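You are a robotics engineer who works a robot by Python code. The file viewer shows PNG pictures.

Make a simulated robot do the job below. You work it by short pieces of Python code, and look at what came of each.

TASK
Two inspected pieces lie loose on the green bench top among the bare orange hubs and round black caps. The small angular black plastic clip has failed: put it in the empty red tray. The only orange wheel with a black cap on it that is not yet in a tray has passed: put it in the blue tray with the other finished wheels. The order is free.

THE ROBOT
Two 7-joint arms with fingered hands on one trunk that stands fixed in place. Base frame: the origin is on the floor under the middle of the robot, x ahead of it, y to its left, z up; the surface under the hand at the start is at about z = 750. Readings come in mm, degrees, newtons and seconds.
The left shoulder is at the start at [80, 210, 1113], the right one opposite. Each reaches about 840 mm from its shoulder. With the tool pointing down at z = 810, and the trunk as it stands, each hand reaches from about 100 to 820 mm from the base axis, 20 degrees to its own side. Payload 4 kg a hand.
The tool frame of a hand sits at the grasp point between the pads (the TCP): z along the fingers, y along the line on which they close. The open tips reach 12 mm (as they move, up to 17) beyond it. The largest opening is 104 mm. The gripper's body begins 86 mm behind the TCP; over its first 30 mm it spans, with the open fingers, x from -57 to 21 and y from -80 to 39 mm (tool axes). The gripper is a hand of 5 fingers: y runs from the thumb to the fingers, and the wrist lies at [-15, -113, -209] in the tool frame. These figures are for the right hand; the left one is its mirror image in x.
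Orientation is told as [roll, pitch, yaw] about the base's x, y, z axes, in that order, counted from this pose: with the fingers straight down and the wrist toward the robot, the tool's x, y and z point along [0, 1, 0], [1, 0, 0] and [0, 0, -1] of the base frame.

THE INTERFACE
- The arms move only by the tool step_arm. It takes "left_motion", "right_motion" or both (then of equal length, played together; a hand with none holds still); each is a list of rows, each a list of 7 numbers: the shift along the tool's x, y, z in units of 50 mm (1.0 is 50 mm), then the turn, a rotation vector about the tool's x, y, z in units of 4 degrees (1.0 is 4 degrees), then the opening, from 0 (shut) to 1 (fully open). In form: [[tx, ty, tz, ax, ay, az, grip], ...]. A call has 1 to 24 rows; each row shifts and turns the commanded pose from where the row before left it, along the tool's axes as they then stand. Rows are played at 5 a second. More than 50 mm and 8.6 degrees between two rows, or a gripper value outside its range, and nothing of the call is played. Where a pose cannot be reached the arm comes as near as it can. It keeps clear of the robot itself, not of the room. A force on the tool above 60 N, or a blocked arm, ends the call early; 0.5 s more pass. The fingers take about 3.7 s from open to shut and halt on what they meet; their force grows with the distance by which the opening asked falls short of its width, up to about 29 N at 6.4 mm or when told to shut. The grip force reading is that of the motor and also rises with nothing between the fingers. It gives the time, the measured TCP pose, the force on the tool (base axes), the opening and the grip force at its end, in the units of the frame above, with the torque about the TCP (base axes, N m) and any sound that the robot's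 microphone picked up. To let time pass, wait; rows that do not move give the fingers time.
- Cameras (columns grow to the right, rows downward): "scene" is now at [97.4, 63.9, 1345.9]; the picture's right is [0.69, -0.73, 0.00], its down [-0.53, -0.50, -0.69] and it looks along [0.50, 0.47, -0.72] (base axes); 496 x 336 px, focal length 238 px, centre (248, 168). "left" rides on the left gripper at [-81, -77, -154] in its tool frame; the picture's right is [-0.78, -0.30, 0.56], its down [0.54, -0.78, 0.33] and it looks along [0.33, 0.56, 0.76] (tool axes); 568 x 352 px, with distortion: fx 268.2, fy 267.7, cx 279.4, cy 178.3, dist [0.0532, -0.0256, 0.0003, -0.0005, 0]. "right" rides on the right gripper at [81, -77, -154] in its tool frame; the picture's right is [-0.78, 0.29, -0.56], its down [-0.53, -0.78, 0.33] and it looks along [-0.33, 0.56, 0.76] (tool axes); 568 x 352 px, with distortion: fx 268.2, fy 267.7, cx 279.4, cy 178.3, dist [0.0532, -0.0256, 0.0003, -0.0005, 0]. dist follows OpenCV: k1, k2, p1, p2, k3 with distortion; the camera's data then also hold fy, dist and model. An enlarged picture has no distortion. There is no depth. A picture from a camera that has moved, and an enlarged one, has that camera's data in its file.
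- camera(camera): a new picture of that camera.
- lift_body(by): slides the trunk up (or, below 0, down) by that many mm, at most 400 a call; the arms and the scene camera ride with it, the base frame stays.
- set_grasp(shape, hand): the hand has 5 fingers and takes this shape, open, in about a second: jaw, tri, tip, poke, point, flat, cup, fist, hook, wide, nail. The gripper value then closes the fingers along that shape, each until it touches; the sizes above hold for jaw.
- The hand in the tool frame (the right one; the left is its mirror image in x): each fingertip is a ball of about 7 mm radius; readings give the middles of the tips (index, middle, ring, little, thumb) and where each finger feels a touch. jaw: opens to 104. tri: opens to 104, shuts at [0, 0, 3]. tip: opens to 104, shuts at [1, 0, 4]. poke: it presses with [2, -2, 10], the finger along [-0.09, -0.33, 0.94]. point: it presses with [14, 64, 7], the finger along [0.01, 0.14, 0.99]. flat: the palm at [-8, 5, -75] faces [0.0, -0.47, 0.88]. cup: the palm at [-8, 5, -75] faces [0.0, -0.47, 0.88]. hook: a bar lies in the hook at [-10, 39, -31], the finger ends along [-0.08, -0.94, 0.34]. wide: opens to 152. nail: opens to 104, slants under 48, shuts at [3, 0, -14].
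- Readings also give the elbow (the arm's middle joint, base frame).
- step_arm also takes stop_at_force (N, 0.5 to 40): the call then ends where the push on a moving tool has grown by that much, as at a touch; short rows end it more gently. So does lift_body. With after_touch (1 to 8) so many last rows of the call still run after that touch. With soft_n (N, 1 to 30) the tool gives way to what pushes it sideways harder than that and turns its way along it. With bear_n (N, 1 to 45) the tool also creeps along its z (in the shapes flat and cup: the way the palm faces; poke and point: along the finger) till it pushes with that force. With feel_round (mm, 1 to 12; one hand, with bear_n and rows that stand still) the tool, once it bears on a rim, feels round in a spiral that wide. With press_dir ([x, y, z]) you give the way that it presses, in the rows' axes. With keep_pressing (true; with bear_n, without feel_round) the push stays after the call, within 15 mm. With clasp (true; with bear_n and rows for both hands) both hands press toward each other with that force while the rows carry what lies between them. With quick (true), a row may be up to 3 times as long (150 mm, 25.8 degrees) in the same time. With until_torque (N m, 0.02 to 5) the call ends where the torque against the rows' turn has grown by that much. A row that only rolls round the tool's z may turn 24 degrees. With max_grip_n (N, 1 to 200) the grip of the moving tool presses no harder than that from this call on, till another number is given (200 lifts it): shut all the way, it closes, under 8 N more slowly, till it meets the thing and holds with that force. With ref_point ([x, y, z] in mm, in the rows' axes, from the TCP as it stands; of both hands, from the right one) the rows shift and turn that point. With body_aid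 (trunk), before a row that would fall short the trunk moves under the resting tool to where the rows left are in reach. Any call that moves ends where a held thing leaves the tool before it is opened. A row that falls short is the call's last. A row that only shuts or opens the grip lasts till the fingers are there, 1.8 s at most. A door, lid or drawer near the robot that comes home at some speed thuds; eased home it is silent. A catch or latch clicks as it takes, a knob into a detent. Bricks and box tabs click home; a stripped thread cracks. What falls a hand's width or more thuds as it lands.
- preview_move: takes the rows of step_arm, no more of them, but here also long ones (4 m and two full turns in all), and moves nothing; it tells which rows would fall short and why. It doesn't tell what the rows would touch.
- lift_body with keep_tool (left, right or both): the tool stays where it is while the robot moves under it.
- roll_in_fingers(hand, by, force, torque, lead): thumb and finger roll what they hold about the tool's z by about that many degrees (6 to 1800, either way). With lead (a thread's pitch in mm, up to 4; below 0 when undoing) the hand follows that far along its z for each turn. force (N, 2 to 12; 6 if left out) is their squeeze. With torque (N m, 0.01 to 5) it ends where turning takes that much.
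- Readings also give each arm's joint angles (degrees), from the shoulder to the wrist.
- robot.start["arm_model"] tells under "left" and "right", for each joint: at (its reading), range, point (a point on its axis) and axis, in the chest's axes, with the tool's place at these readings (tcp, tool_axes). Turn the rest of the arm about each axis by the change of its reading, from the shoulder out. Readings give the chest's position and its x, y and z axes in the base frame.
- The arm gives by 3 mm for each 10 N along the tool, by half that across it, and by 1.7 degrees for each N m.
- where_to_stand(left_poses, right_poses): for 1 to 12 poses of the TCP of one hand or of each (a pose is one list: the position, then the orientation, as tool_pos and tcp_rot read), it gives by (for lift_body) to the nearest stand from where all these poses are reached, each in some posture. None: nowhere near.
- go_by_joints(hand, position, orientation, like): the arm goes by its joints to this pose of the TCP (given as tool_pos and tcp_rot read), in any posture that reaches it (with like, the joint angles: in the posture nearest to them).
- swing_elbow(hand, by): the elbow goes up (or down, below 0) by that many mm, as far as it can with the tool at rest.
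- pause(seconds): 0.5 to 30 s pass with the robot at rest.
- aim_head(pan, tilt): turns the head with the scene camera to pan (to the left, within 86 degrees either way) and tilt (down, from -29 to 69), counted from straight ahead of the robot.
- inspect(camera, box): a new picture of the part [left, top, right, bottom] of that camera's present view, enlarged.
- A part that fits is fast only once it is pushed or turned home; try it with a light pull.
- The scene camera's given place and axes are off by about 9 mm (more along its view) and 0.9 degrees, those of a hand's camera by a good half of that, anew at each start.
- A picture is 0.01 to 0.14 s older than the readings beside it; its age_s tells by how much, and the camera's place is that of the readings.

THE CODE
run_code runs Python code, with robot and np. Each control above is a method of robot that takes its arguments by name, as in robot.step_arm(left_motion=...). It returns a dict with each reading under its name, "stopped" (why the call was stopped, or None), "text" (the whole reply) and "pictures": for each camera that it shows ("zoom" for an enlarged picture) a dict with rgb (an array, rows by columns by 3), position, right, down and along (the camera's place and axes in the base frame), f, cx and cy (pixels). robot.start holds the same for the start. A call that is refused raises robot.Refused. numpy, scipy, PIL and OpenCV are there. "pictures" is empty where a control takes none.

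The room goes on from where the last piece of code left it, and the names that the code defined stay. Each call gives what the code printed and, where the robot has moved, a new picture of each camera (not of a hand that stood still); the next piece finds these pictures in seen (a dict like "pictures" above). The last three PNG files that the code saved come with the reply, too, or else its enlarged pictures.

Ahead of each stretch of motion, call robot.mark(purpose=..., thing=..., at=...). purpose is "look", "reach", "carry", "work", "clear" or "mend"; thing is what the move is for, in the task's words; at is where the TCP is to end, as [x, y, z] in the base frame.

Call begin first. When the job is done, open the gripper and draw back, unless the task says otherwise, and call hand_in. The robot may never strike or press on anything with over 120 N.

Request:
begin()

```text
The code runs in /workdir/runs/start0.
clock: 0.0
left_tool_pos: [328.9, 508.9, 976.9]
left_tcp_rot: [-0.2, 0.1, 0.2]
left_ft_force: [0.1, 0.1, 0.9]
left_ft_torque: [-0.04, 0.04, 0.02]
left_grip_width: 103.8
left_grip_force: 0.1
left_shape: jaw
left_fingertips: [[-6.2, 57.6, 2.9], [10.8, 59.4, 3.7], [27.3, 60.5, -0.2], [42.4, 57.3, -19.7], [0.2, -59.1, 1.9]]
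left_joint angles: [84.8, 54.5, -23.2, 101.8, 61.6, -115.3, -20.8]
left_elbow: [95.8, 441.3, 926.3]
right_tool_pos: [487.6, 24.0, 1044.2]
right_tcp_rot: [0.0, 0.1, 0.0]
right_ft_force: [0.8, -0.1, -0.2]
right_ft_torque: [-0.01, -0.01, -0.01]
right_grip_width: 103.7
right_grip_force: 0.1
right_shape: jaw
right_fingertips: [[5.9, 58.1, 2.6], [-11.3, 58.7, 4.2], [-27.9, 58.4, 0.1], [-42.6, 56.5, -18.7], [0.0, -59.1, 2.1]]
right_joint angles: [-51.0, 67.7, 19.0, 91.6, -44.7, -115.3, 3.5]
right_elbow: [245.9, 3.0, 978.9]
trunk travel left (down, up): [-488.0, 352.0]
chest position: [2.4, 2.4, 1113.1]
chest axes: [[1.0, 0.0004, -0.0019], [-0.0004, 1.0, -0.002], [0.0019, 0.002, 1.0]]
head pan, tilt: [43.4, 46.3]
at 0 s; pictures: scene, right, left
```

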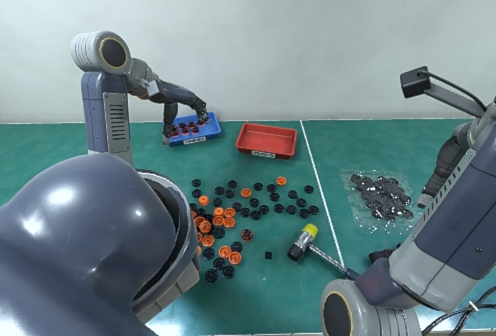

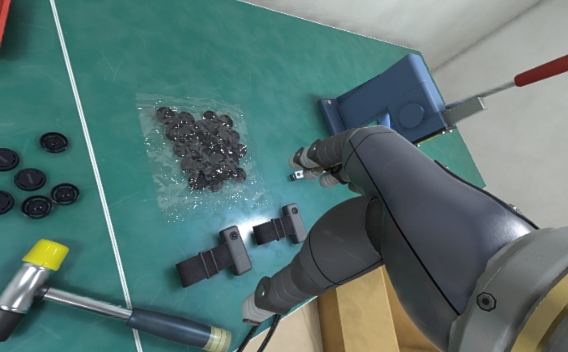

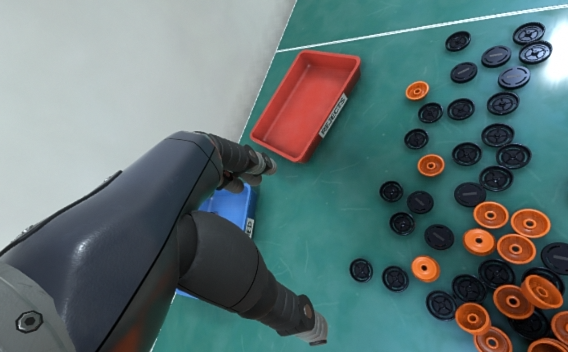

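```python
from PIL import Image
import cv2
print(robot.start.keys())
for k,v in robot.start['pictures'].items():
    print(k,{a:(b if a!='rgb' else b.shape) for a,b in v.items()})
print(robot.start['arm_model'])
def save(p,name): Image.fromarray(np.asarray(p['rgb']).astype(np.uint8)).save(name)
z1=robot.inspect(camera='scene',box=[180,170,340,290])['pictures']['zoom']; save(z1,'z1.png')
z2=robot.inspect(camera='scene',box=[150,100,310,170])['pictures']['zoom']; save(z2,'z2.png')
z3=robot.inspect(camera='scene',box=[225,218,295,270])['pictures']['zoom']; save(z3,'z3.png')
for z in (z1,z2,z3): print({a:(b if a!='rgb' else b.shape) for a,b in z.items()})
```

```text
dict_keys(['stopped', 'text', 'clock', 'left_tool_pos', 'left_tcp_rot', 'left_ft_force', 'left_ft_torque', 'left_grip_width', 'left_grip_force', 'left_shape', 'left_fingertips', 'left_joint angles', 'left_elbow', 'right_tool_pos', 'right_tcp_rot', 'right_ft_force', 'right_ft_torque', 'right_grip_width', 'right_grip_force', 'right_shape', 'right_fingertips', 'right_joint angles', 'right_elbow', 'trunk travel left (down, up)', 'chest position', 'chest axes', 'head pan, tilt', 'pictures', 'arm_model'])
scene {'position': array([  97.4,   63.9, 1345.9]), 'right': array([ 6.871e-01, -7.265e-01,  1.000e-04]), 'down': array([-0.5264, -0.4979, -0.6892]), 'along': array([ 0.5008,  0.4735, -0.7246]), 'f': 238.4, 'cx': 248.0, 'cy': 168.0, 'age_s': 0.09, 'rgb': (336, 496, 3)}
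right {'position': array([ 409.4,  105.1, 1200.2]), 'right': array([ 0.2968, -0.7753,  0.5576]), 'down': array([-0.7768, -0.5357, -0.3313]), 'along': array([ 0.5556, -0.3347, -0.7611]), 'f': 268.2, 'cx': 279.4, 'cy': 178.3, 'fy': 267.7, 'dist': array([ 0.0532, -0.0256,  0.0003, -0.0005,  0.    ]), 'model': 'radial', 'age_s': 0.091, 'rgb': (352, 568, 3)}
left {'position': array([ 254.9,  426.6, 1132.1]), 'right': array([-0.297 , -0.7769, -0.5551]), 'down': array([-0.7768,  0.5347, -0.3328]), 'along': array([ 0.5553,  0.3323, -0.7624]), 'f': 268.2, 'cx': 279.4, 'cy': 178.3, 'fy': 267.7, 'dist': array([ 0.0532, -0.0256,  0.0003, -0.0005,  0.    ]), 'model': 'radial', 'age_s': 0.08, 'rgb': (352, 568, 3)}
{'left': {'at': [84.82, 54.49, -23.21, 101.77, 61.56, -115.34, -20.79], 'range': [[-107.0, 107.0], [-66.0, 124.0], [-147.0, 147.0], [2.0, 147.0], [-164.0, 164.0], [-115.0, 115.0], [-172.0, 172.0]], 'point': [[77.7, 207.7, 70.7], [77.8, 207.8, 0.7], [84.6, 280.9, -51.5], [91.4, 441.4, -188.1], [128.0, 454.1, -98.0], [212.6, 519.1, 75.9], [254.9, 519.3, 20.1]], 'axis': [[-0.0019, -0.002, 1.0], [0.9959, -0.0903, 0.0017], [-0.0746, -0.8118, 0.5792], [0.8953, -0.3103, -0.3197], [-0.4148, -0.3186, -0.8523], [0.2834, -0.9353, 0.2118], [-0.604, -0.0026, 0.797]], 'slides': [False, False, False, False, False, False, False], 'tcp': [326.7, 504.8, -133.1], 'tool_axes': [[-0.0006, 1.0, 0.0028], [1.0, 0.0006, 0.0027], [0.0027, 0.0028, -1.0]]}, 'right': {'at': [-51.02, 67.69, 18.97, 91.62, -44.7, -115.34, 3.46], 'range': [[-107.0, 107.0], [-66.0, 124.0], [-147.0, 147.0], [2.0, 147.0], [-164.0, 164.0], [-115.0, 115.0], [-172.0, 172.0]], 'point': [[77.7, -212.3, 69.8], [77.9, -212.2, -0.2], [130.3, -147.4, -34.1], [243.1, 2.3, -130.8], [275.4, -7.1, -38.7], [369.3, 3.6, 142.1], [411.6, 3.8,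 86.3]], 'axis': [[0.0019, 0.002, -1.0], [0.7773, -0.6291, 0.0003], [0.5827, 0.7199, -0.377], [0.6581, -0.6902, -0.3009], [0.4602, 0.0525, 0.8863], [0.0486, -0.9982, 0.0339], [0.6042, 0.0024, -0.7969]], 'slides': [False, False, False, False, False, False, False], 'tcp': [483.4, 19.2, -66.7], 'tool_axes': [[-0.0005, 1.0, 0.0026], [1.0, 0.0005, 0.0029], [0.0029, 0.0026, -1.0]]}}
{'position': array([  97.4,   63.9, 1345.9]), 'right': array([ 6.871e-01, -7.265e-01,  1.000e-04]), 'down': array([-0.5264, -0.4979, -0.6892]), 'along': array([ 0.5008,  0.4735, -0.7246]), 'f': 667.4, 'cx': 214.4, 'cy': -5.6, 'age_s': 0.09, 'rgb': (336, 496, 3)}
{'position': array([  97.4,   63.9, 1345.9]), 'right': array([ 6.871e-01, -7.265e-01,  1.000e-04]), 'down': array([-0.5264, -0.4979, -0.6892]), 'along': array([ 0.5008,  0.4735, -0.7246]), 'f': 738.9, 'cx': 303.8, 'cy': 270.3, 'age_s': 0.09, 'rgb': (336, 496, 3)}
{'position': array([  97.4,   63.9, 1345.9]), 'right': array([ 6.871e-01, -7.265e-01,  1.000e-04]), 'down': array([-0.5264, -0.4979, -0.6892]), 'along': array([ 0.5008,  0.4735, -0.7246]), 'f': 1540.2, 'cx': 170.5, 'cy': -323.1, 'age_s': 0.09, 'rgb': (336, 496, 3)}
at 0 s; pictures: z1.png, z2.png, z3.png
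```

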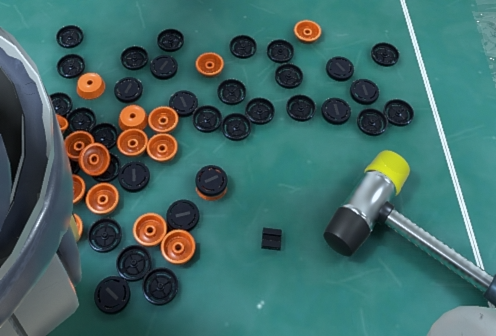

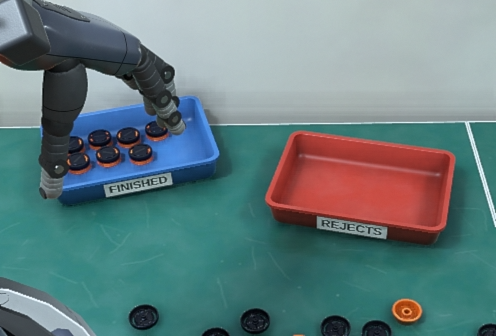

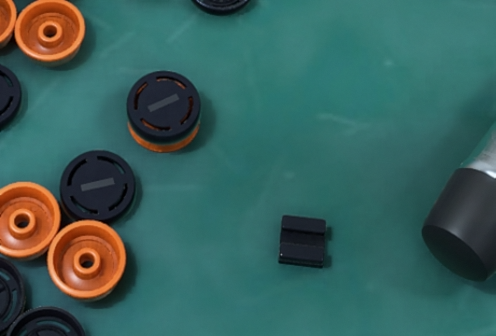

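```python
def ray(p,u,v):
    if 'dist' in p:
        K=np.array([[p['f'],0,p['cx']],[0,p['fy'],p['cy']],[0,0,1]])
        x,y=cv2.undistortPoints(np.array([[[u,v]]],float),K,np.array(p['dist']))[0,0]
    else:
        x,y=(u-p['cx'])/p['f'],(v-p['cy'])/p['f']
    d=x*np.array(p['right'])+y*np.array(p['down'])+np.array(p['along'])
    return np.array(p['position'],float),d/np.linalg.norm(d)
def onz(p,u,v,z=750):
    o,d=ray(p,u,v); return o+d*(z-o[2])/d[2]
def proj(p,X):
    d=np.array(X,float)-p['position']; c=np.array([d@p['right'],d@p['down'],d@p['along']])
    if 'dist' in p:
        K=np.array([[p['f'],0,p['cx']],[0,p['fy'],p['cy']],[0,0,1]])
        return cv2.projectPoints(c[None],np.zeros(3),np.zeros(3),K,np.array(p['dist']))[0][0,0]
    return np.array([p['cx']+p['f']*c[0]/c[2],p['cy']+p['f']*c[1]/c[2]])
def tri(rs):
    A=np.zeros((3,3));b=np.zeros(3)
    for o,d in rs:
        M=np.eye(3)-np.outer(d,d);A+=M;b+=M@o
    X=np.linalg.solve(A,b)
    return X,[round(float(np.linalg.norm(np.cross(X-o,d))),1) for o,d in rs]
np.set_printoptions(precision=1,suppress=True)
print('wheel top',onz(z3,163,103,770),'l/r',onz(z3,126,103,770),onz(z3,200,103,770))
print('clip',[onz(z3,*q,755) for q in [(282,215),(326,220),(324,267),(278,263)]])
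print('red',[onz(z2,*q,790) for q in [(294,131),(455,152),(443,231),(266,204)]])
print('blue',[onz(z2,*q,790) for q in [(197,97),(219,157),(52,190)]])
print('hammer',onz(z1,345,232,765),onz(z1,388,170,765),onz(z1,490,285,760))
c=robot.inspect(camera='scene',box=[255,246,283,265])['pictures']['zoom']; save(c,'c.png')
l=robot.inspect(camera='left',box=[400,0,568,180])['pictures']['zoom']; save(l,'l.png')
b=robot.inspect(camera='scene',box=[158,105,228,152])['pictures']['zoom']; save(b,'b.png')
```

```text
wheel top [318.8 277.4 770. ] l/r [308.4 288.4 770. ] [329.2 266.4 770. ]
clip [array([321.8, 215.1, 755. ]), array([332.2, 201. , 755. ]), array([317.1, 189.6, 755. ]), array([306. , 203.6, 755. ])]
red [array([649.8, 603.3, 790. ]), array([754.2, 430. , 790. ]), array([629.3, 357.3, 790. ]), array([527.6, 529.7, 790. ])]
blue [array([615.8, 750.5, 790. ]), array([548.9, 632.6, 790. ]), array([374.5, 727.1, 790. ])]
hammer [365.6 156.2 765. ] [444.3 162.3 765. ] [414.9  39.1 760. ]
at 0 s; pictures: c.png, l.png, b.png
```

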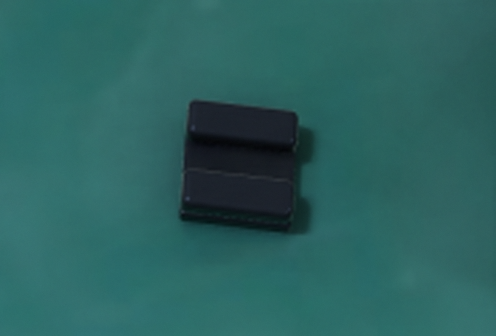

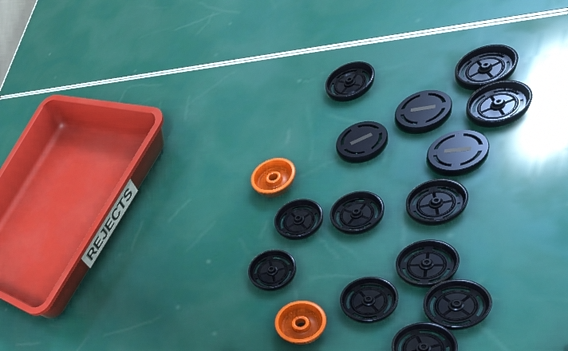

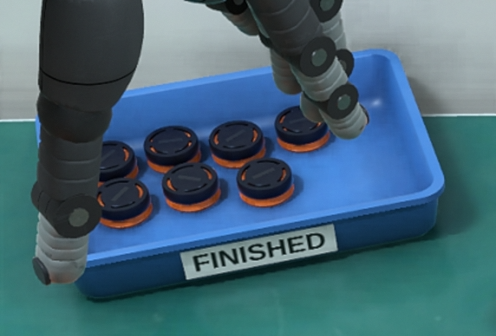

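```python
L0=robot.start['pictures']['left'];R0=robot.start['pictures']['right'];S0=robot.start['pictures']['scene']
for a,bb in [((307,31),(417,91)),((209,63),(431,165)),((90,83),(425,268)),((163,119),(491,215)),((162,147),(530,223)),((384,53),(458,41))]:
    print(tri([ray(z1,*a),ray(L0,*bb)]))
for a,bb in [((294,131),(250,137)),((455,152),(301,50)),((443,231),(361,58)),((266,204),(303,162))]:
    print('red',tri([ray(z2,*a),ray(L0,*bb)]))
print('cap',tri([ray(z1,384,53),ray(L0,458,41),ray(R0,54,142)]))
print('cap',tri([ray(z1,384,53),ray(R0,54,142)]))
print('cap',tri([ray(L0,458,41),ray(R0,54,142)]))
print('cap',tri([ray(z1,398,112),ray(L0,529,33),ray(R0,65,194)]))
print('cap',tri([ray(z1,398,112),ray(R0,65,194)]))
print('cap',tri([ray(L0,529,33),ray(R0,65,194)]))
print('clip top',[onz(c,*q,758) for q in [(191,100),(297,111),(292,216),(182,205)]], 'bottom',[onz(c,*q,750) for q in [(181,220),(290,232)]])
print('blue rim',[onz(b,*q,780) for q in [(393,48),(445,192),(70,262),(35,100)]],'base',[onz(b,*q,750) for q in [(432,232),(85,300)]])
print('wheels',[onz(b,*q,770) for q in [(110,158),(171,142),(236,137),(301,121),(121,198),(190,181),(265,175)]])
w=robot.inspect(camera='scene',box=[233,225,261,245])['pictures']['zoom']; save(w,'w.png')
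l2=robot.inspect(camera='left',box=[150,130,330,310])['pictures']['zoom']; save(l2,'l2.png')
l3=robot.inspect(camera='left',box=[400,180,568,352])['pictures']['zoom']; save(l3,'l3.png')
```

```text
(array([529.3, 331. , 752.8]), [7.5, 7.5])
(array([414.2, 379.7, 759.2]), [7.7, 7.7])
(array([306.1, 453.1, 764.5]), [7.5, 7.5])
(array([329.2, 364.9, 760.6]), [7.9, 7.9])
(array([306.7, 342.5, 760. ]), [7.6, 7.6])
(array([564.2, 248.3, 750.9]), [7.8, 7.8])
red (array([660.7, 617.5, 768.8]), [7.3, 7.3])
red (array([765.5, 437.2, 772. ]), [6.6, 6.6])
red (array([635.7, 362.8, 774. ]), [6.5, 6.5])
red (array([518.3, 528.6, 786.6]), [9.4, 9.4])
cap (array([567.3, 248. , 748.4]), [7.1, 8.8, 1.8])
cap (array([564.1, 244.6, 763.1]), [1.2, 1.2])
cap (array([567.1, 247.5, 741.4]), [4.8, 4.8])
cap (array([510.9, 193.9, 748.4]), [6.7, 9.0, 2.4])
cap (array([510.6, 192.2, 760.4]), [0.3, 0.3])
cap (array([510.1, 193. , 741.5]), [5.3, 5.3])
clip top [array([321., 214., 758.]), array([331.3, 200.5, 758. ]), array([317.6, 190.3, 758. ]), array([307.1, 203.9, 758. ])] bottom [array([308. , 204.4, 750. ]), array([318.4, 190.6, 750. ])]
blue rim [array([627.5, 766.1, 780. ]), array([555.6, 640.4, 780. ]), array([383.3, 737.7, 780. ]), array([451. , 875.2, 780. ])] base [array([550.9, 649.6, 750. ]), array([386.3, 741. , 750. ])]
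wheels [array([455. , 810.4, 770. ]), array([487.5, 797.9, 770. ]), array([515.8, 774.8, 770. ]), array([551. , 760.1, 770. ]), array([438.2, 775.5, 770. ]), array([473.3, 760.5, 770. ]), array([505.2, 734.6, 770. ])]
at 0 s; pictures: w.png, l2.png, l3.png
```

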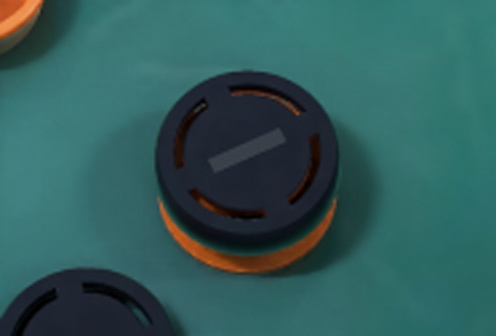

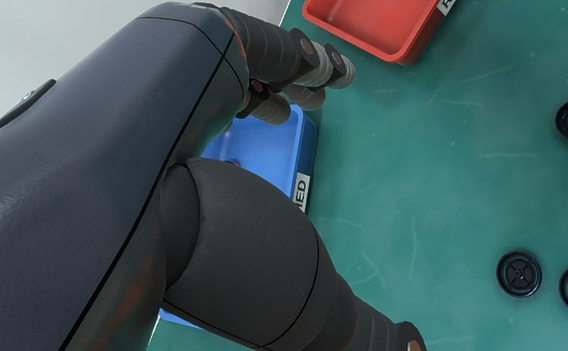

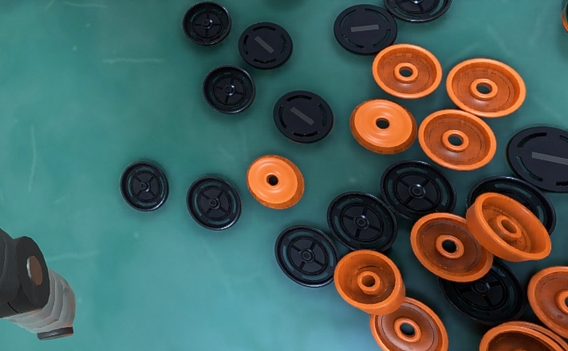

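```python
from scipy.spatial.transform import Rotation as Rot, Slerp
RB=np.array([[0,1,0],[1,0,0],[0,0,-1]],float).T
def Rof(rpy): return Rot.from_euler('xyz',rpy,degrees=True).as_matrix()@RB
def tipsw(r,h='left'): return np.array(r[h+'_tool_pos'])+np.array(r[h+'_fingertips'])@Rof(r[h+'_tcp_rot']).T
def overlay(p,pts,name,rad=7):
    im=np.ascontiguousarray(p['rgb']).astype(np.uint8).copy()
    for X in pts:
        u=proj(p,X); d=(np.array(X)-p['position'])@p['along']
        cv2.circle(im,(int(round(u[0])),int(round(u[1]))),max(1,int(rad*p['f']/d)),(255,255,0),1)
    Image.fromarray(im).save(name)
st=robot.start
a1=robot.inspect(camera='scene',box=[150,95,222,150])['pictures']['zoom']; overlay(a1,tipsw(st),'a1.png')
a2=robot.inspect(camera='left',box=[200,130,400,352])['pictures']['zoom']; overlay(a2,tipsw(st),'a2.png')
a3=robot.inspect(camera='scene',box=[400,160,472,215])['pictures']['zoom']; overlay(a3,tipsw(st,'right'),'a3.png')
def longrow(p0,R0_,p1,R1,g):
    return list(R0_.T@(np.array(p1,float)-p0)/50)+list(np.degrees(Rot.from_matrix(R0_.T@R1).as_rotvec())/4)+[g]
def prev(r,poses):
    p=np.array(r['left_tool_pos']);R=Rof(r['left_tcp_rot']);rows=[]
    for q,o in poses:
        rows.append([float(x) for x in longrow(p,R,q,Rof(o),0.5)]);p=np.array(q,float);R=Rof(o)
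    return robot.preview_move(left_motion=rows)['text']
print(prev(st,[((319,277,850),(0,0,50)),((319,277,760),(0,0,50)),((319,277,850),(0,0,50)),((535,700,850),(0,0,50)),((535,700,765),(0,0,50))]))
print(prev(st,[((319,202,830),(0,0,36)),((319,202,745),(0,0,36)),((319,202,830),(0,0,36)),((640,486,830),(0,0,36)),((640,486,750),(0,0,36))]))
print(prev(st,[((319,202,830),(0,0,-53)),((319,202,745),(0,0,-53)),((319,202,830),(0,0,-53)),((640,486,830),(0,0,0)),((640,486,750),(0,0,0))]))
print([onz(z1,*q,757) for q in [(183,215),(178,246),(150,229),(133,177),(162,147),(236,126),(208,118),(260,111)]])
```

```text
every row is in reach
left fingertips at the last pose, as now bent (base frame): [[578.0, 739.0, 764.0], [566.0, 751.0, 763.0], [554.0, 763.0, 767.0], [540.0, 770.0, 786.0], [498.0, 654.0, 765.0]]
left hand would fall short: row 1, 2, 3, 4, 5 (row 1: the arm would meet the robot's body; short by 112.0 mm and 12.0 degrees; another posture of the arm reaches the last pose; with body_aid the robot looks for a place from which the rows are in reach)
left fingertips at the last pose, as now bent (base frame): [[691.0, 514.0, 748.0], [682.0, 528.0, 747.0], [673.0, 542.0, 751.0], [662.0, 553.0, 770.0], [593.0, 450.0, 749.0]]
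every row is in reach
left fingertips at the last pose, as now bent (base frame): [[699.0, 478.0, 748.0], [700.0, 495.0, 747.0], [701.0, 512.0, 751.0], [698.0, 527.0, 770.0], [582.0, 485.0, 749.0]]
[array([279.5, 276.1, 757. ]), array([255.9, 258.6, 757. ]), array([249.3, 288.4, 757. ]), array([273.4, 338.5, 757. ]), array([315.3, 342.1, 757. ]), array([384.3, 304.7, 757. ]), array([371.5, 332.2, 757. ]), array([415. , 298.7, 757. ])]
at 0 s; pictures: scene, a1.png, a2.png, a3.png
```

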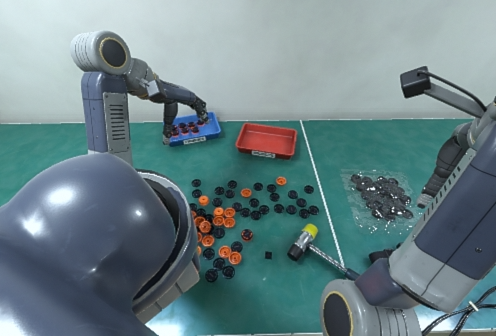

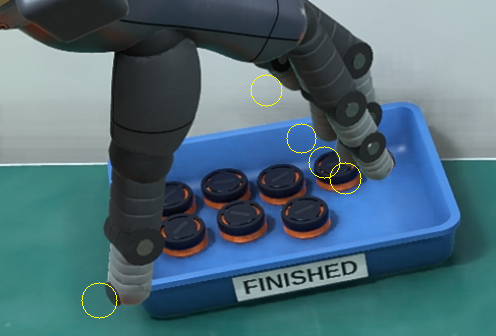

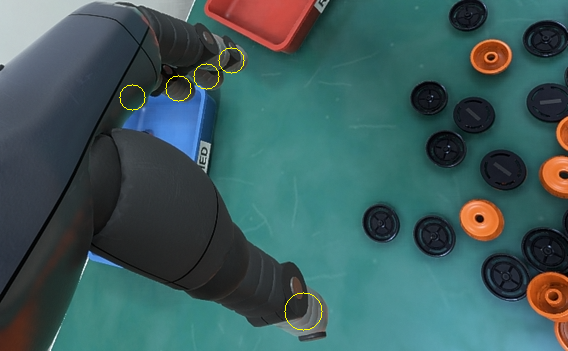

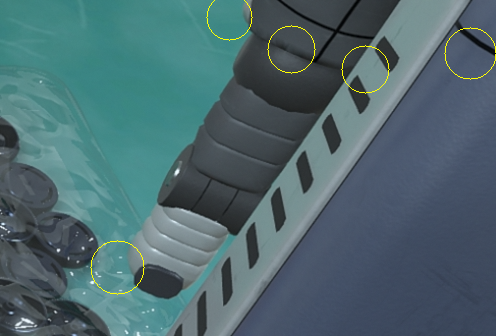

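```python
robot.mark(purpose='reach',thing='small angular black plastic clip',at=[310,211,745])
r=robot.set_grasp(shape='nail',hand='left'); print(r['text'])
a4=robot.inspect(camera='scene',box=[120,60,240,150])['pictures']['zoom']; overlay(a4,tipsw(r),'a4.png')
a5=robot.inspect(camera='left',box=[200,130,400,352])['pictures']['zoom']; overlay(a5,tipsw(r),'a5.png')
h=robot.inspect(camera='scene',box=[255,218,335,272])['pictures']['zoom']; save(h,'h.png')
```

```text
clock: 0.9
left_tool_pos: [328.8, 508.9, 977.0]
left_tcp_rot: [-0.2, 0.1, 0.2]
left_ft_force: [0.3, -0.2, 0.7]
left_ft_torque: [0.01, 0.03, 0.02]
left_grip_width: 103.3
left_grip_force: 0.1
left_shape: nail
left_fingertips: [[-0.9, 58.3, 3.4], [9.3, -2.8, -42.7], [25.5, -8.1, -50.6], [37.1, -8.9, -56.4], [0.2, -59.1, 1.9]]
left_joint angles: [84.8, 54.5, -23.2, 101.7, 61.6, -115.4, -20.7]
left_elbow: [95.8, 441.3, 926.3]
right_tool_pos: [487.6, 24.0, 1044.0]
right_tcp_rot: [0.0, 0.1, 0.0]
right_ft_force: [0.4, 0.6, 0.1]
right_ft_torque: [0.02, 0.02, 0.02]
right_grip_width: 103.7
right_grip_force: 0.1
right_shape: jaw
right_fingertips: [[5.9, 58.1, 2.6], [-11.3, 58.7, 4.2], [-27.9, 58.4, 0.1], [-42.6, 56.5, -18.7], [0.0, -59.1, 2.1]]
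right_joint angles: [-51.0, 67.7, 19.0, 91.5, -44.7, -115.4, 3.5]
right_elbow: [245.9, 3.0, 978.9]
trunk travel left (down, up): [-488.0, 352.0]
chest position: [2.3, 2.4, 1113.1]
chest axes: [[1.0, -0.0001, -0.0019], [0.0001, 1.0, -0.002], [0.0019, 0.002, 1.0]]
head pan, tilt: [43.4, 46.3]
at 1 s; pictures: scene, a4.png, a5.png, h.png
```

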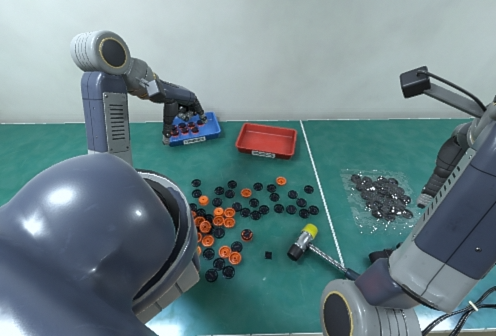

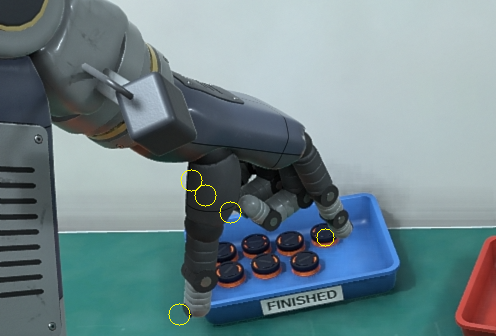

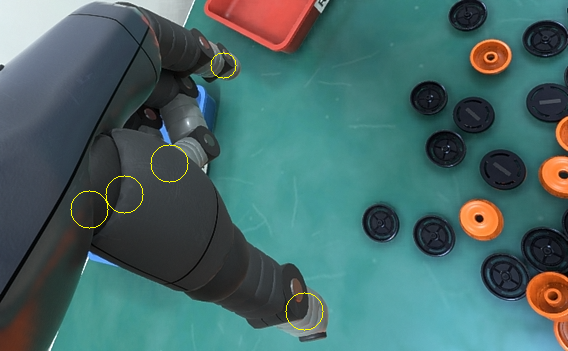

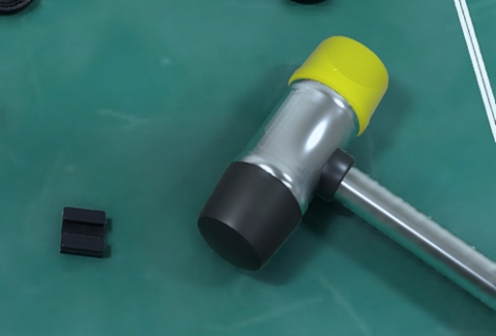

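```python
for z in (850,800,770,742):
    print(z,prev(r,[((310,300,z+20),(0,0,36)),((310,211,z),(0,0,36))]).split('\n')[0])
for yaw in (30,25,15,0):
    print('yaw',yaw,prev(r,[((310,211,800),(0,0,yaw)),((310,211,742),(0,0,yaw))]).split('\n')[0])
print(robot.where_to_stand(left_poses=[[310,211,800,0,0,36],[310,211,742,0,0,36],[310,287,760,0,0,50],[520,715,765,0,0,50]])['text'])
```

```text
850 left hand would fall short: row 1, 2 (row 1: the arm would meet the robot's body; short by 32.0 mm and 5.0 degrees; another posture of the arm reaches the last pose; with body_aid the robot looks for a place from which the rows are in reach)
800 left hand would fall short: row 2 (row 2: the arm would meet the robot's body; short by 48.0 mm and 0.0 degrees; another posture of the arm reaches the last pose; with body_aid the robot looks for a place from which the rows are in reach)
770 left hand would fall short: row 2 (row 2: the arm would meet the robot's body; short by 34.0 mm and 0.0 degrees; another posture of the arm reaches the last pose; with body_aid the robot looks for a place from which the rows are in reach)
742 every row is in reach
yaw 30 left hand would fall short: row 1, 2 (row 1: the arm would meet the robot's body; short by 101.0 mm and 8.0 degrees; another posture of the arm reaches the last pose; with body_aid the robot looks for a place from which the rows are in reach)
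yaw 25 left hand would fall short: row 1, 2 (row 1: the arm would meet the robot's body; short by 95.0 mm and 7.0 degrees; another posture of the arm reaches the last pose; with body_aid the robot looks for a place from which the rows are in reach)
yaw 15 left hand would fall short: row 1, 2 (row 1: the arm would meet the robot's body; short by 71.0 mm and 3.0 degrees; another posture of the arm reaches the last pose; with body_aid the robot looks for a place from which the rows are in reach)
yaw 0 every row is in reach
by: None
at 1 s; pictures: scene
```

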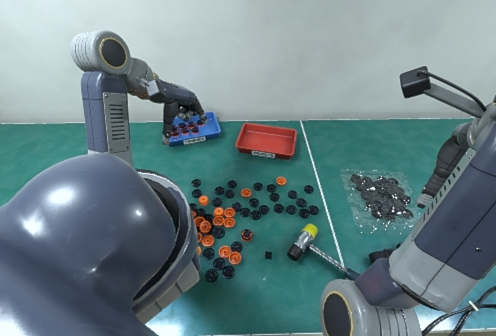

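```python
print(robot.where_to_stand(left_poses=[[310,211,830,0,0,36],[310,211,742,0,0,36],[640,490,770,0,0,36]])['text'])
print(robot.where_to_stand(left_poses=[[310,211,830,0,0,36],[310,211,742,0,0,36]])['text'])
print(robot.where_to_stand(left_poses=[[520,715,765,0,0,50]])['text'])
print(robot.where_to_stand(left_poses=[[310,287,760,0,0,50],[310,287,830,0,0,50]])['text'])
p=np.array(r['left_tool_pos']);R=Rof(r['left_tcp_rot'])
rows=[[0,0,0,0,0,0,.5],[float(x) for x in longrow(p,R,(310,300,820),Rof((0,0,36)),.5)],[float(x) for x in longrow(np.array([310,300,820.]),Rof((0,0,36)),(310,211,800),Rof((0,0,36)),.5)]]
print(robot.preview_move(left_motion=rows,right_motion=[[-6,-1,0,0,0,0,1],[0,0,0,0,0,0,1],[0,0,0,0,0,0,1]])['text'])
for o in [(0,0,36)]:
    for path in ([(320,400,860),(315,290,800),(310,211,770),(310,211,742)],[(320,400,830),(315,290,790),(310,211,760),(310,211,742)]):
        print(prev(r,[(q,o) for q in path]).split('\n')[0])
```

```text
by: 100.0
by: 100.0
by: -100.0
by: 100.0
left hand would fall short: row 3 (row 3: the arm would meet the robot's body; short by 44.0 mm and 0.0 degrees; another posture of the arm reaches the last pose; with body_aid the robot looks for a place from which the rows are in reach)
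left fingertips at the last pose, as now bent (base frame): [[358.0, 244.0, 797.0], [302.0, 216.0, 843.0], [289.0, 226.0, 850.0], [281.0, 235.0, 856.0], [262.0, 176.0, 797.0]]
right fingertips at the last pose, as now bent (base frame): [[494.0, -272.0, 1042.0], [495.0, -289.0, 1041.0], [495.0, -306.0, 1045.0], [493.0, -321.0, 1064.0], [377.0, -278.0, 1043.0]]
left hand would fall short: row 3 (row 3: the arm would meet the robot's body; short by 53.0 mm and 0.0 degrees; another posture of the arm reaches the last pose; with body_aid the robot looks for a place from which the rows are in reach)
left hand would fall short: row 3 (row 3: the arm would meet the robot's body; short by 52.0 mm and 0.0 degrees; another posture of the arm reaches the last pose; with body_aid the robot looks for a place from which the rows are in reach)
at 1 s; pictures: scene
```

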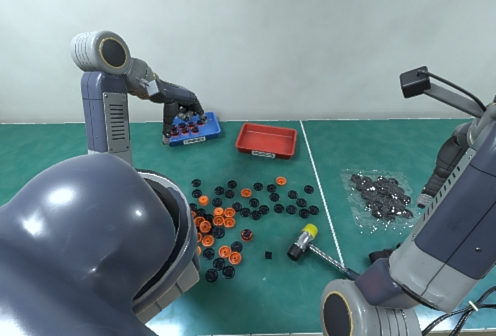

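```python
from scipy.interpolate import CubicSpline
def plan(r,ctrl,rpy,g,n=None,g0=None,vmax=42,rot_span=(0,1),g_span=(0,0.8),start=None):
    """Bezier path from the present pose through control points; eased."""
    p0=np.array(r['left_tool_pos'],float) if start is None else np.array(start[0],float)
    Ra=Rof(r['left_tcp_rot'] if start is None else start[1]);Rb=Rof(rpy)
    P=np.array([p0]+[np.array(q,float) for q in ctrl])
    t=np.linspace(0,1,400)[:,None,None];Q=np.repeat(P[None],400,0)
    while Q.shape[1]>1: Q=Q[:,:-1]*(1-t)+Q[:,1:]*t
    Q=Q[:,0];s=np.r_[0,np.cumsum(np.linalg.norm(np.diff(Q,axis=0),axis=1))]
    rv=Rot.from_matrix(Ra.T@Rb).as_rotvec()
    if g0 is None: g0=g
    def ease(u,a=0.3):
        u=np.clip(u,0,1);k=1/(1-a)
        return np.where(u<a,k*u*u/(2*a),np.where(u>1-a,1-k*(1-u)**2/(2*a),k*(u-a/2)))
    for N in ([n] if n else range(2,25)):
        u=np.arange(N+1)/N
        pts=np.c_[[np.interp(ease(u)*s[-1],s,Q[:,i]) for i in range(3)]].T
        fr=ease((u-rot_span[0])/(rot_span[1]-rot_span[0]),0.2)
        if np.linalg.norm(np.diff(pts,axis=0),axis=1).max()<=vmax and np.diff(fr).max()*np.degrees(np.linalg.norm(rv))<=8: break
    Rs=[Ra@Rot.from_rotvec(rv*f).as_matrix() for f in fr]
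    gs=g0+(g-g0)*np.clip((u-g_span[0])/(g_span[1]-g_span[0]),0,1)
    return [[float(x) for x in longrow(pts[i],Rs[i],pts[i+1],Rs[i+1],gs[i+1])] for i in range(N)]
for yaw in (55,50,45,-50):
    rows=plan(r,[(325,330,900),(310,287,810)],(0,0,yaw),0.5)
    W=np.array([310,287,810.]);Ry=Rof((0,0,yaw));R5=Rof((0,0,50))
    ex=[longrow(W,Ry,(310,287,760),Ry,.5),longrow(np.array([310,287,760.]),Ry,(315,295,830),Ry,.5),longrow(np.array([315,295,830.]),Ry,(515,715,825),R5,.5),longrow(np.array([515,715,825.]),R5,(515,715,765),R5,.5)]
    print(yaw,len(rows),robot.preview_move(left_motion=rows+[[float(x) for x in e] for e in ex])['text'].split('\n')[0])
```

```text
55 10 every row is in reach
50 10 every row is in reach
45 10 every row is in reach
-50 10 every row is in reach
at 1 s; pictures: scene
```

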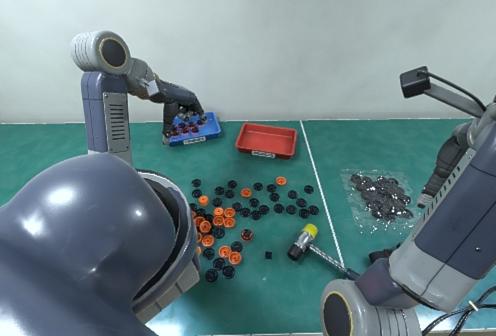

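```python
robot.mark(purpose='reach',thing='orange wheel with a black cap',at=[310,287,762])
r=robot.set_grasp(shape='tri',hand='left'); print(r['left_fingertips'])
rows=plan(r,[(325,330,900),(310,287,810)],(0,0,55),0.55,g0=1.0)
t=robot.preview_move(left_motion=rows)['text'];print(t)
def show(r): print(r['stopped'],{k:v for k,v in r.items() if k.startswith('left') or k in('clock','chest position') or 'sound' in k})
if t.startswith('every'):
    r=robot.step_arm(left_motion=rows);show(r)
```

```text
[[-9.0, 58.3, 3.3], [8.2, 54.5, 3.7], [24.7, -7.4, -54.5], [36.7, -8.8, -62.1], [-0.4, -59.9, 2.3]]
every row is in reach
left fingertips at the last pose, as now bent (base frame): [[351.0, 330.0, 807.0], [334.0, 336.0, 806.0], [285.0, 294.0, 865.0], [275.0, 300.0, 872.0], [275.0, 237.0, 808.0]]
None {'clock': 5.2, 'left_tool_pos': [310.4, 286.3, 810.1], 'left_tcp_rot': [0.1, -0.3, 54.7], 'left_ft_force': [-0.2, -0.1, 0.3], 'left_ft_torque': [-0.02, -0.02, -0.01], 'left_grip_width': 57.8, 'left_grip_force': 0.0, 'left_shape': 'tri', 'left_fingertips': [[-7.7, 36.7, 4.2], [9.4, 36.6, 4.2], [25.1, -7.1, -54.8], [36.2, -7.8, -62.1], [0.4, -36.1, 3.0]], 'left_joint angles': [72.7, -29.8, -62.1, 138.0, -45.0, -84.8, 21.4], 'left_elbow': [14.8, 66.9, 859.0], "left joints allow a turn about the tool's z of": [90.0, -50.0], 'chest position': [2.4, 1.5, 1112.9]}
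at 5 s; pictures: scene, left
```

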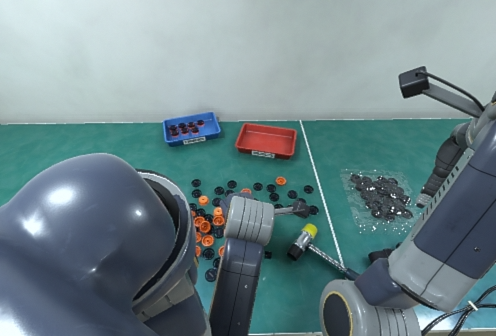

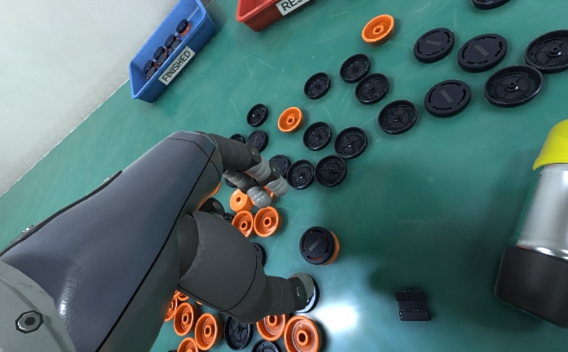

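```python
L1=seen['left']
w1=robot.inspect(camera='left',box=[230,160,380,320])['pictures']['zoom']; overlay(w1,tipsw(r)[[0,1,4]],'w1.png')
c1=robot.inspect(camera='left',box=[375,275,455,335])['pictures']['zoom']; save(c1,'c1.png')
b1=robot.inspect(camera='left',box=[110,0,290,112])['pictures']['zoom']; save(b1,'b1.png')
```

```text
at 5 s; pictures: w1.png, c1.png, b1.png
```

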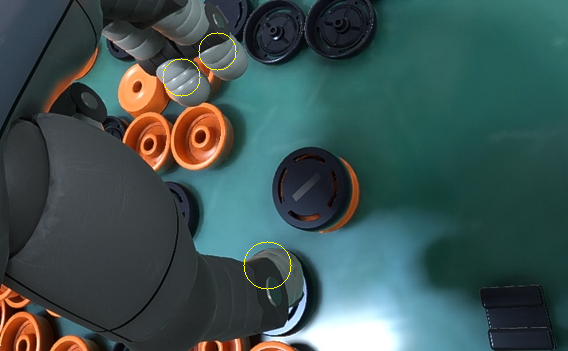

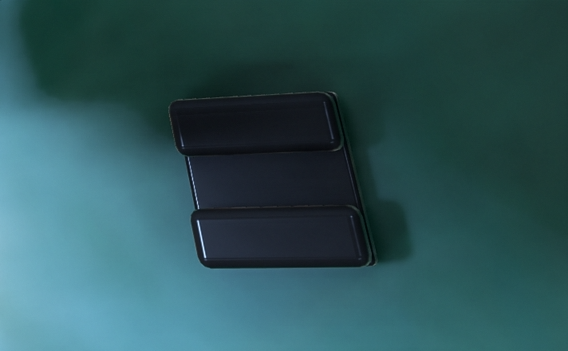

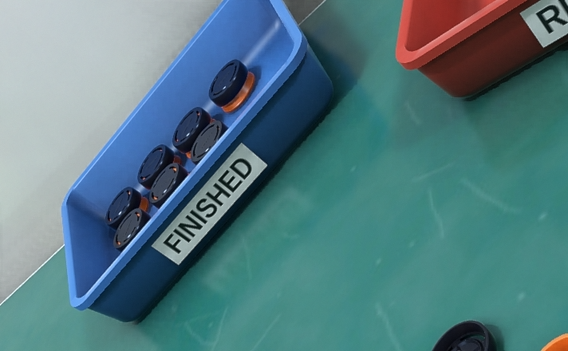

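```python
b2=robot.inspect(camera='scene',box=[158,105,228,152])['pictures']['zoom']; save(b2,'b2.png')
w2=robot.inspect(camera='left',box=[285,218,355,274])['pictures']['zoom']; save(w2,'w2.png')
m1=robot.inspect(camera='left',box=[230,0,530,200])['pictures']['zoom']; save(m1,'m1.png')
```

```text
at 5 s; pictures: b2.png, w2.png, m1.png
```

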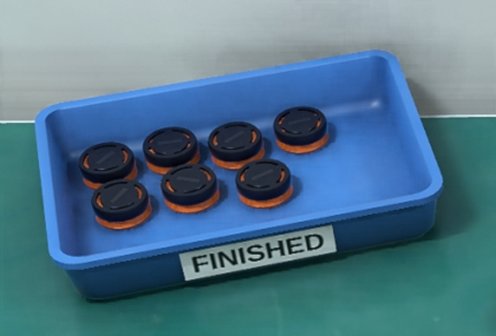

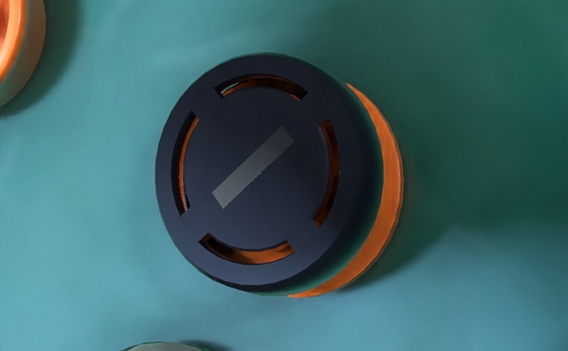

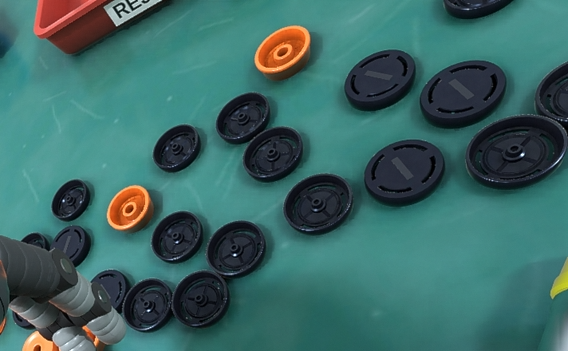

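```python
from scipy.optimize import least_squares
def corr(p,e):
    q=dict(p);A=np.c_[p['right'],p['down'],p['along']]
    B=A@Rot.from_rotvec(np.radians(e[3:])).as_matrix()
    q['position']=np.array(p['position'])+A@e[:3];q['right'],q['down'],q['along']=B.T
    return q
obs={
'hubA':[('s',z1,307,30),('l',l,273,177),('l',m1,283,50)],
'hubB':[('s',z1,209,64),('l',l,301,322),('l',m1,130,208)],
'capC':[('s',z1,339,67),('l',l,361,139),('l',m1,377,75)],
'capD':[('s',z1,364,89),('l',l,424,108),('l',m1,461,88)],
'capE':[('s',z1,335,109),('l',l,458,149),('l',m1,402,168)],
'capF':[('s',z1,371,121),('l',l,499,102),('l',m1,515,150)],
'hubG':[('s',z1,162,146),('l',l3,485,88),('l',w1,201,136)],
'hubH':[('s',z1,132,142),('l',l3,456,140),('l',w1,148,142)],
'hubI':[('s',z1,132,115),('l',l3,383,123),('l',w1,136,88)],
'wheel':[('s',w,246,150),('l',w2,253,167)],
'c1':[('s',c,189,100),('l',c1,168,99)],'c2':[('s',c,298,111),('l',c1,332,92)],'c3':[('s',c,292,214),('l',c1,369,266)],'c4':[('s',c,181,203),('l',c1,199,268)],
}
for i,(u,v) in enumerate([((301,121),(227,79)),((236,137),(189,127)),((171,142),(154,163)),((107,158),(121,204)),((265,175),(206,140)),((190,181),(165,182)),((119,196),(128,226))]): obs['bw%d'%i]=[('s',b2,*u),('l',b1,*v)]
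for i,(u,v) in enumerate(zip([(179,254),(335,223),(338,252),(185,281)],[(151,246),(241,143),(267,165),(178,265)])): obs['bl%d'%i]=[('s',b2,*u),('l',b1,*v)]
obs['rl0']=[('s',z2,317,216),('l',l,81,260),('l',b1,520,13)]
obs['rl1']=[('s',z2,317,228),('l',l,90,268),('l',b1,543,48)]
obs['rl2']=[('s',z2,387,227),('l',l,131,179)]
T0=tipsw(st);T1=tipsw(r)
known=[('s',a1,129,288,T0[4]),('s',a1,377,164,T0[0]),('s',a3,162,264,tipsw(st,'right')[4]),('l',a2,307,315,T0[4]),('l',a2,233,62,T0[0]),('l',w1,229,61,T1[0]),('l',w1,191,87,T1[1])]
def bundle():
    names=list(obs);X0=np.array([tri([ray(p,u,v) for _,p,u,v in obs[n]])[0] for n in names])
    def res(x):
        E={'s':x[:6],'l':x[6:12]};X=x[12:].reshape(-1,3)
        out=list(x[:6]/[6,6,9,.6,.6,.6])+list(x[6:12]/[3,3,5,.35,.35,.35])
        for n,P in zip(names,X):
            for k,p,u,v in obs[n]:
                o,d=ray(corr(p,E[k]),u,v);out+=list(np.cross(P-o,d)/(0.4+0.001*np.linalg.norm(P-o)))
        for k,p,u,v,P in known:
            o,d=ray(corr(p,E[k]),u,v);out+=list(np.cross(P-o,d)/3)
        return np.array(out)
    s=least_squares(res,np.r_[np.zeros(12),X0.ravel()])
    return {'s':s.x[:6],'l':s.x[6:12]},dict(zip(names,s.x[12:].reshape(-1,3))),s
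E,PX,s=bundle()
print(np.round(E['s'],2).tolist(),np.round(E['l'],2).tolist(),s.cost,np.abs(s.fun).max())
for n in PX: print(n,PX[n])
```

```text
[-8.41, 0.87, -1.53, -0.41, -0.18, -0.09] [-1.93, -2.21, -0.33, -0.02, -0.11, -0.2] 9.91605561165645 1.400930504538125
hubA [522.8 333.7 756.2]
hubB [410.5 381.7 756.4]
capC [507.6 276.7 754.9]
capD [500.5 239.1 755.7]
capE [459.9 246.5 755.2]
capF [474.6 211.2 753.2]
hubG [303.1 344.5 756.7]
hubH [286.7 370.5 757. ]
hubI [306.3 392.6 759.7]
wheel [309.8 282.9 763.4]
c1 [310.7 218.7 754. ]
c2 [321.1 204.4 754.7]
c3 [307.1 194.4 755.8]
c4 [296.7 208.3 755.4]
bw0 [541.2 767.7 762.5]
bw1 [504.6 781.1 763.7]
bw2 [476.8 804.8 763.5]
bw3 [443.4 818.4 764.1]
bw4 [492.9 738.1 766.2]
bw5 [462.2 765.6 765.2]
bw6 [428.1 783.6 765.2]
bl0 [414.6 707.2 775.2]
bl1 [484.5 666.4 775.9]
bl2 [483.9 665.6 758. ]
bl3 [414.2 707.2 757.1]
rl0 [551.2 487.9 773.2]
rl1 [550.7 487.2 755.8]
rl2 [591.  417.3 774.4]
at 5 s; pictures: none, as the robot has not moved
```

```python
cl=lambda p:corr(p,E['l']); cs=lambda p:corr(p,E['s'])
print([onz(cl(w2),*q,762) for q in [(155,170),(268,53),(352,165),(240,288)]])
rows=plan(r,[(310,281.8,790),(310,281.8,763)],(0,0,55),0.45,g0=0.55,vmax=12)
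r=robot.step_arm(left_motion=rows,stop_at_force=4);show(r)
if r['stopped'] is None:
    r=robot.step_arm(left_motion=[[0,0,0,0,0,0,0]],max_grip_n=10);show(r)
g1=robot.inspect(camera='left',box=[220,160,370,280])['pictures']['zoom']; save(g1,'g1.png')
```

```text
[array([302.2, 296.6, 762. ]), array([323.6, 289.4, 762. ]), array([316.5, 271.5, 762. ]), array([295.5, 277.5, 762. ])]
None {'clock': 8.1, 'left_tool_pos': [309.3, 282.2, 762.2], 'left_tcp_rot': [0.2, -0.1, 55.2], 'left_ft_force': [0.2, -0.1, 0.9], 'left_ft_torque': [0.02, 0.0, -0.01], 'left_grip_width': 47.0, 'left_grip_force': 0.0, 'left_shape': 'tri', 'left_fingertips': [[-8.7, 30.2, 4.0], [8.4, 29.8, 2.8], [25.1, -7.1, -54.8], [36.2, -7.8, -62.1], [-0.3, -31.1, 2.8]], 'left_joint angles': [72.1, -41.4, -51.3, 132.3, -44.4, -66.3, 20.5], 'left_elbow': [2.7, 14.9, 896.4], "left joints allow a turn about the tool's z of": [0.0, -40.0], 'chest position': [2.6, 1.5, 1113.4]}
None {'clock': 10.0, 'left_tool_pos': [308.7, 281.0, 764.1], 'left_tcp_rot': [0.2, -0.1, 55.2], 'left_ft_force': [1.4, -0.8, 0.0], 'left_mean force': [-0.08, -0.09, 0.24], 'left_ft_torque': [0.0, -0.02, 0.0], 'left_grip_width': 23.5, 'left_grip_force': 7.2, 'left_shape': 'tri', 'left_fingertips': [[-8.7, 18.2, 4.2], [9.8, 19.1, 3.6], [24.8, -7.7, -59.6], [36.2, -8.0, -66.1], [1.7, -21.4, 2.7]], 'left_touch': [[-5.6, 13.7, 3.9], [6.9, 13.7, 3.7], None, None, [0.9, -15.1, 3.3]], 'left_joint angles': [72.1, -41.4, -51.5, 132.3, -44.6, -66.5, 20.6], 'left_elbow': [2.7, 14.9, 896.4], "left joints allow a turn about the tool's z of": [0.0, -40.0], 'chest position': [2.6, 1.5, 1113.4]}
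at 10 s; pictures: scene, left, g1.png
```

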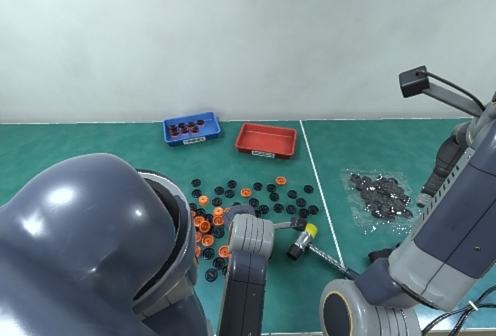

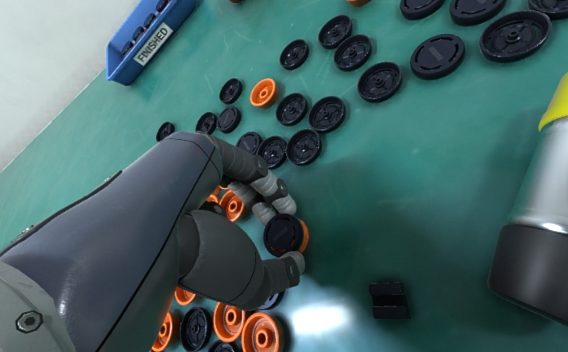

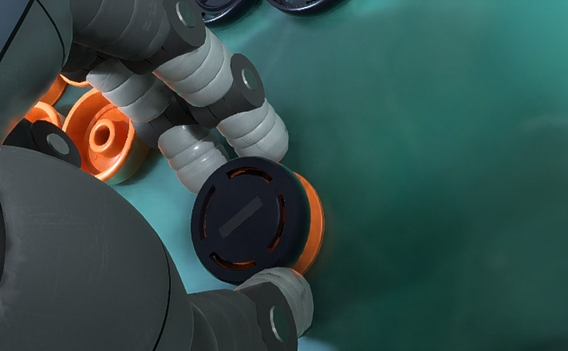

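```python
print('rim NR',tri([ray(cs(b2),440,193),ray(cl(b1),305,42)]),'NL',tri([ray(cs(b2),56,261),ray(cl(b1),72,304)]),'FL',tri([ray(cs(b2),40,108),ray(cl(b1),63,202)]))
print([onz(cs(b2),*q,781) for q in [(393,47),(447,193),(53,267),(34,107)]])
print('base',[onz(cs(b2),*q,749) for q in [(430,236),(88,301)]],[onz(cl(b1),*q,749) for q in [(334,98),(137,322)]])
print([onz(cs(b2),*q,765.5) for q in [(301,121),(236,137),(265,175)]])
for yaw in (40,45,50):
    rows=plan(r,[(309,281,860),(420,500,860),(535,692,815)],(0,0,yaw),0,vmax=40)
    ex=[[0,0,1,0,0,0,0]]
    print(len(rows),robot.preview_move(left_motion=rows+ex)['text'].split('\n')[0])
print(np.round(rows,2).tolist())
```

```text
rim NR (array([539. , 640.2, 781.7]), [1.6, 1.6]) NL (array([363.4, 737.2, 785.8]), [1.1, 1.1]) FL (array([429.5, 857.5, 784.2]), [1.4, 1.4])
[array([610.9, 764. , 781. ]), array([540.1, 637.7, 781. ]), array([360.8, 739.1, 781. ]), array([431.3, 866.4, 781. ])]
base [array([533.7, 648.6, 749. ]), array([373.5, 739.9, 749. ])] [array([535.3, 652.8, 749. ]), array([375.1, 740.1, 749. ])]
[array([539.1, 764.2, 765.5]), array([503.9, 779.1, 765.5]), array([493.5, 739. , 765.5])]
19 every row is in reach
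19 every row is in reach
19 every row is in reach
[[0.0, 0.0, -0.07, 0.0, -0.0, 0.01, 0.0], [0.0, 0.03, -0.2, 0.0, -0.0, 0.03, 0.0], [0.02, 0.14, -0.3, 0.0, -0.0, 0.06, 0.0], [0.05, 0.32, -0.33, 0.0, -0.0, 0.08, 0.0], [0.07, 0.52, -0.28, 0.0, -0.0, 0.09, 0.0], [0.1, 0.69, -0.21, 0.0, -0.0, 0.09, 0.0], [0.11, 0.74, -0.13, 0.0, -0.0, 0.09, 0.0], [0.11, 0.75, -0.06, 0.0, -0.0, 0.09, 0.0], [0.11, 0.75, -0.02, 0.0, -0.0, 0.09, 0.0], [0.11, 0.75, 0.01, 0.0, -0.0, 0.09, 0.0], [0.11, 0.75, 0.04, 0.0, -0.0, 0.09, 0.0], [0.12, 0.75, 0.06, 0.0, -0.0, 0.09, 0.0], [0.12, 0.75, 0.08, 0.0, -0.0, 0.09, 0.0], [0.11, 0.71, 0.1, 0.0, -0.0, 0.09, 0.0], [0.09, 0.59, 0.09, 0.0, -0.0, 0.09, 0.0], [0.07, 0.45, 0.08, 0.0, -0.0, 0.08, 0.0], [0.05, 0.32, 0.06, 0.0, -0.0, 0.06, 0.0], [0.03, 0.19, 0.04, 0.0, -0.0, 0.03, 0.0], [0.01, 0.06, 0.01, 0.0, -0.0, 0.01, 0.0]]
at 10 s; pictures: scene
```

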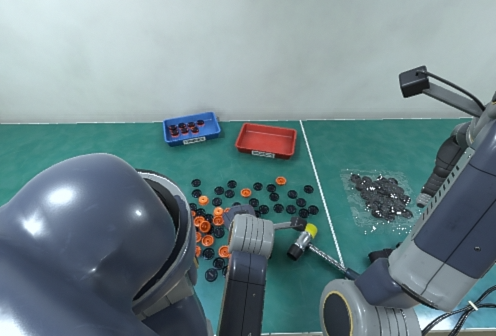

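```python
robot.mark(purpose='carry',thing='orange wheel with a black cap, to the blue tray',at=[531,712,766])
rows=plan(r,[(309,281,875),(425,505,865),(531,712,815)],(0,0,45),0,vmax=44)
t=robot.preview_move(left_motion=rows)['text'];print(t)
if t.startswith('every'):
    r=robot.step_arm(left_motion=rows);show(r)
p1=robot.inspect(camera='left',box=[200,120,480,330])['pictures']['zoom']; save(p1,'p1.png')
p2=robot.inspect(camera='scene',box=[158,90,248,152])['pictures']['zoom']; save(p2,'p2.png')
```

```text
every row is in reach
left fingertips at the last pose, as now bent (base frame): [[552.0, 719.0, 808.0], [540.0, 732.0, 808.0], [510.0, 726.0, 872.0], [502.0, 733.0, 878.0], [517.0, 698.0, 809.0]]
None {'clock': 11.7, 'left_tool_pos': [334.2, 329.7, 832.0], 'left_tcp_rot': [0.1, 0.3, 52.9], 'left_ft_force': [-1.2, -0.6, 0.3], 'left_ft_torque': [0.01, -0.02, -0.01], 'left_grip_width': 22.6, 'left_grip_force': 9.5, 'left_shape': 'tri', 'left_fingertips': [[-8.5, 17.0, 4.2], [9.3, 18.7, 2.6], [24.8, -4.3, -65.9], [36.7, -5.3, -70.5], [0.4, -20.4, 2.9]], 'left_touch': [[-7.3, 13.0, 4.5], [7.4, 14.1, 4.1], None, None, [0.3, -14.8, 2.9]], 'left_joint angles': [107.2, -9.3, -90.8, 135.5, -29.3, -100.7, 19.3], 'left_elbow': [74.2, 157.4, 818.3], 'left hand out of reach, approached as far as the arm can': 'row 5 (row 5: joint 1 at its end (1 is at the shoulder); short by 3.0 mm and 0.0 degrees)', "left joints allow a turn about the tool's z of": [270.0, 0.0], 'chest position': [2.7, 1.7, 1113.1]}
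at 12 s; pictures: scene, left, p1.png, p2.png
```

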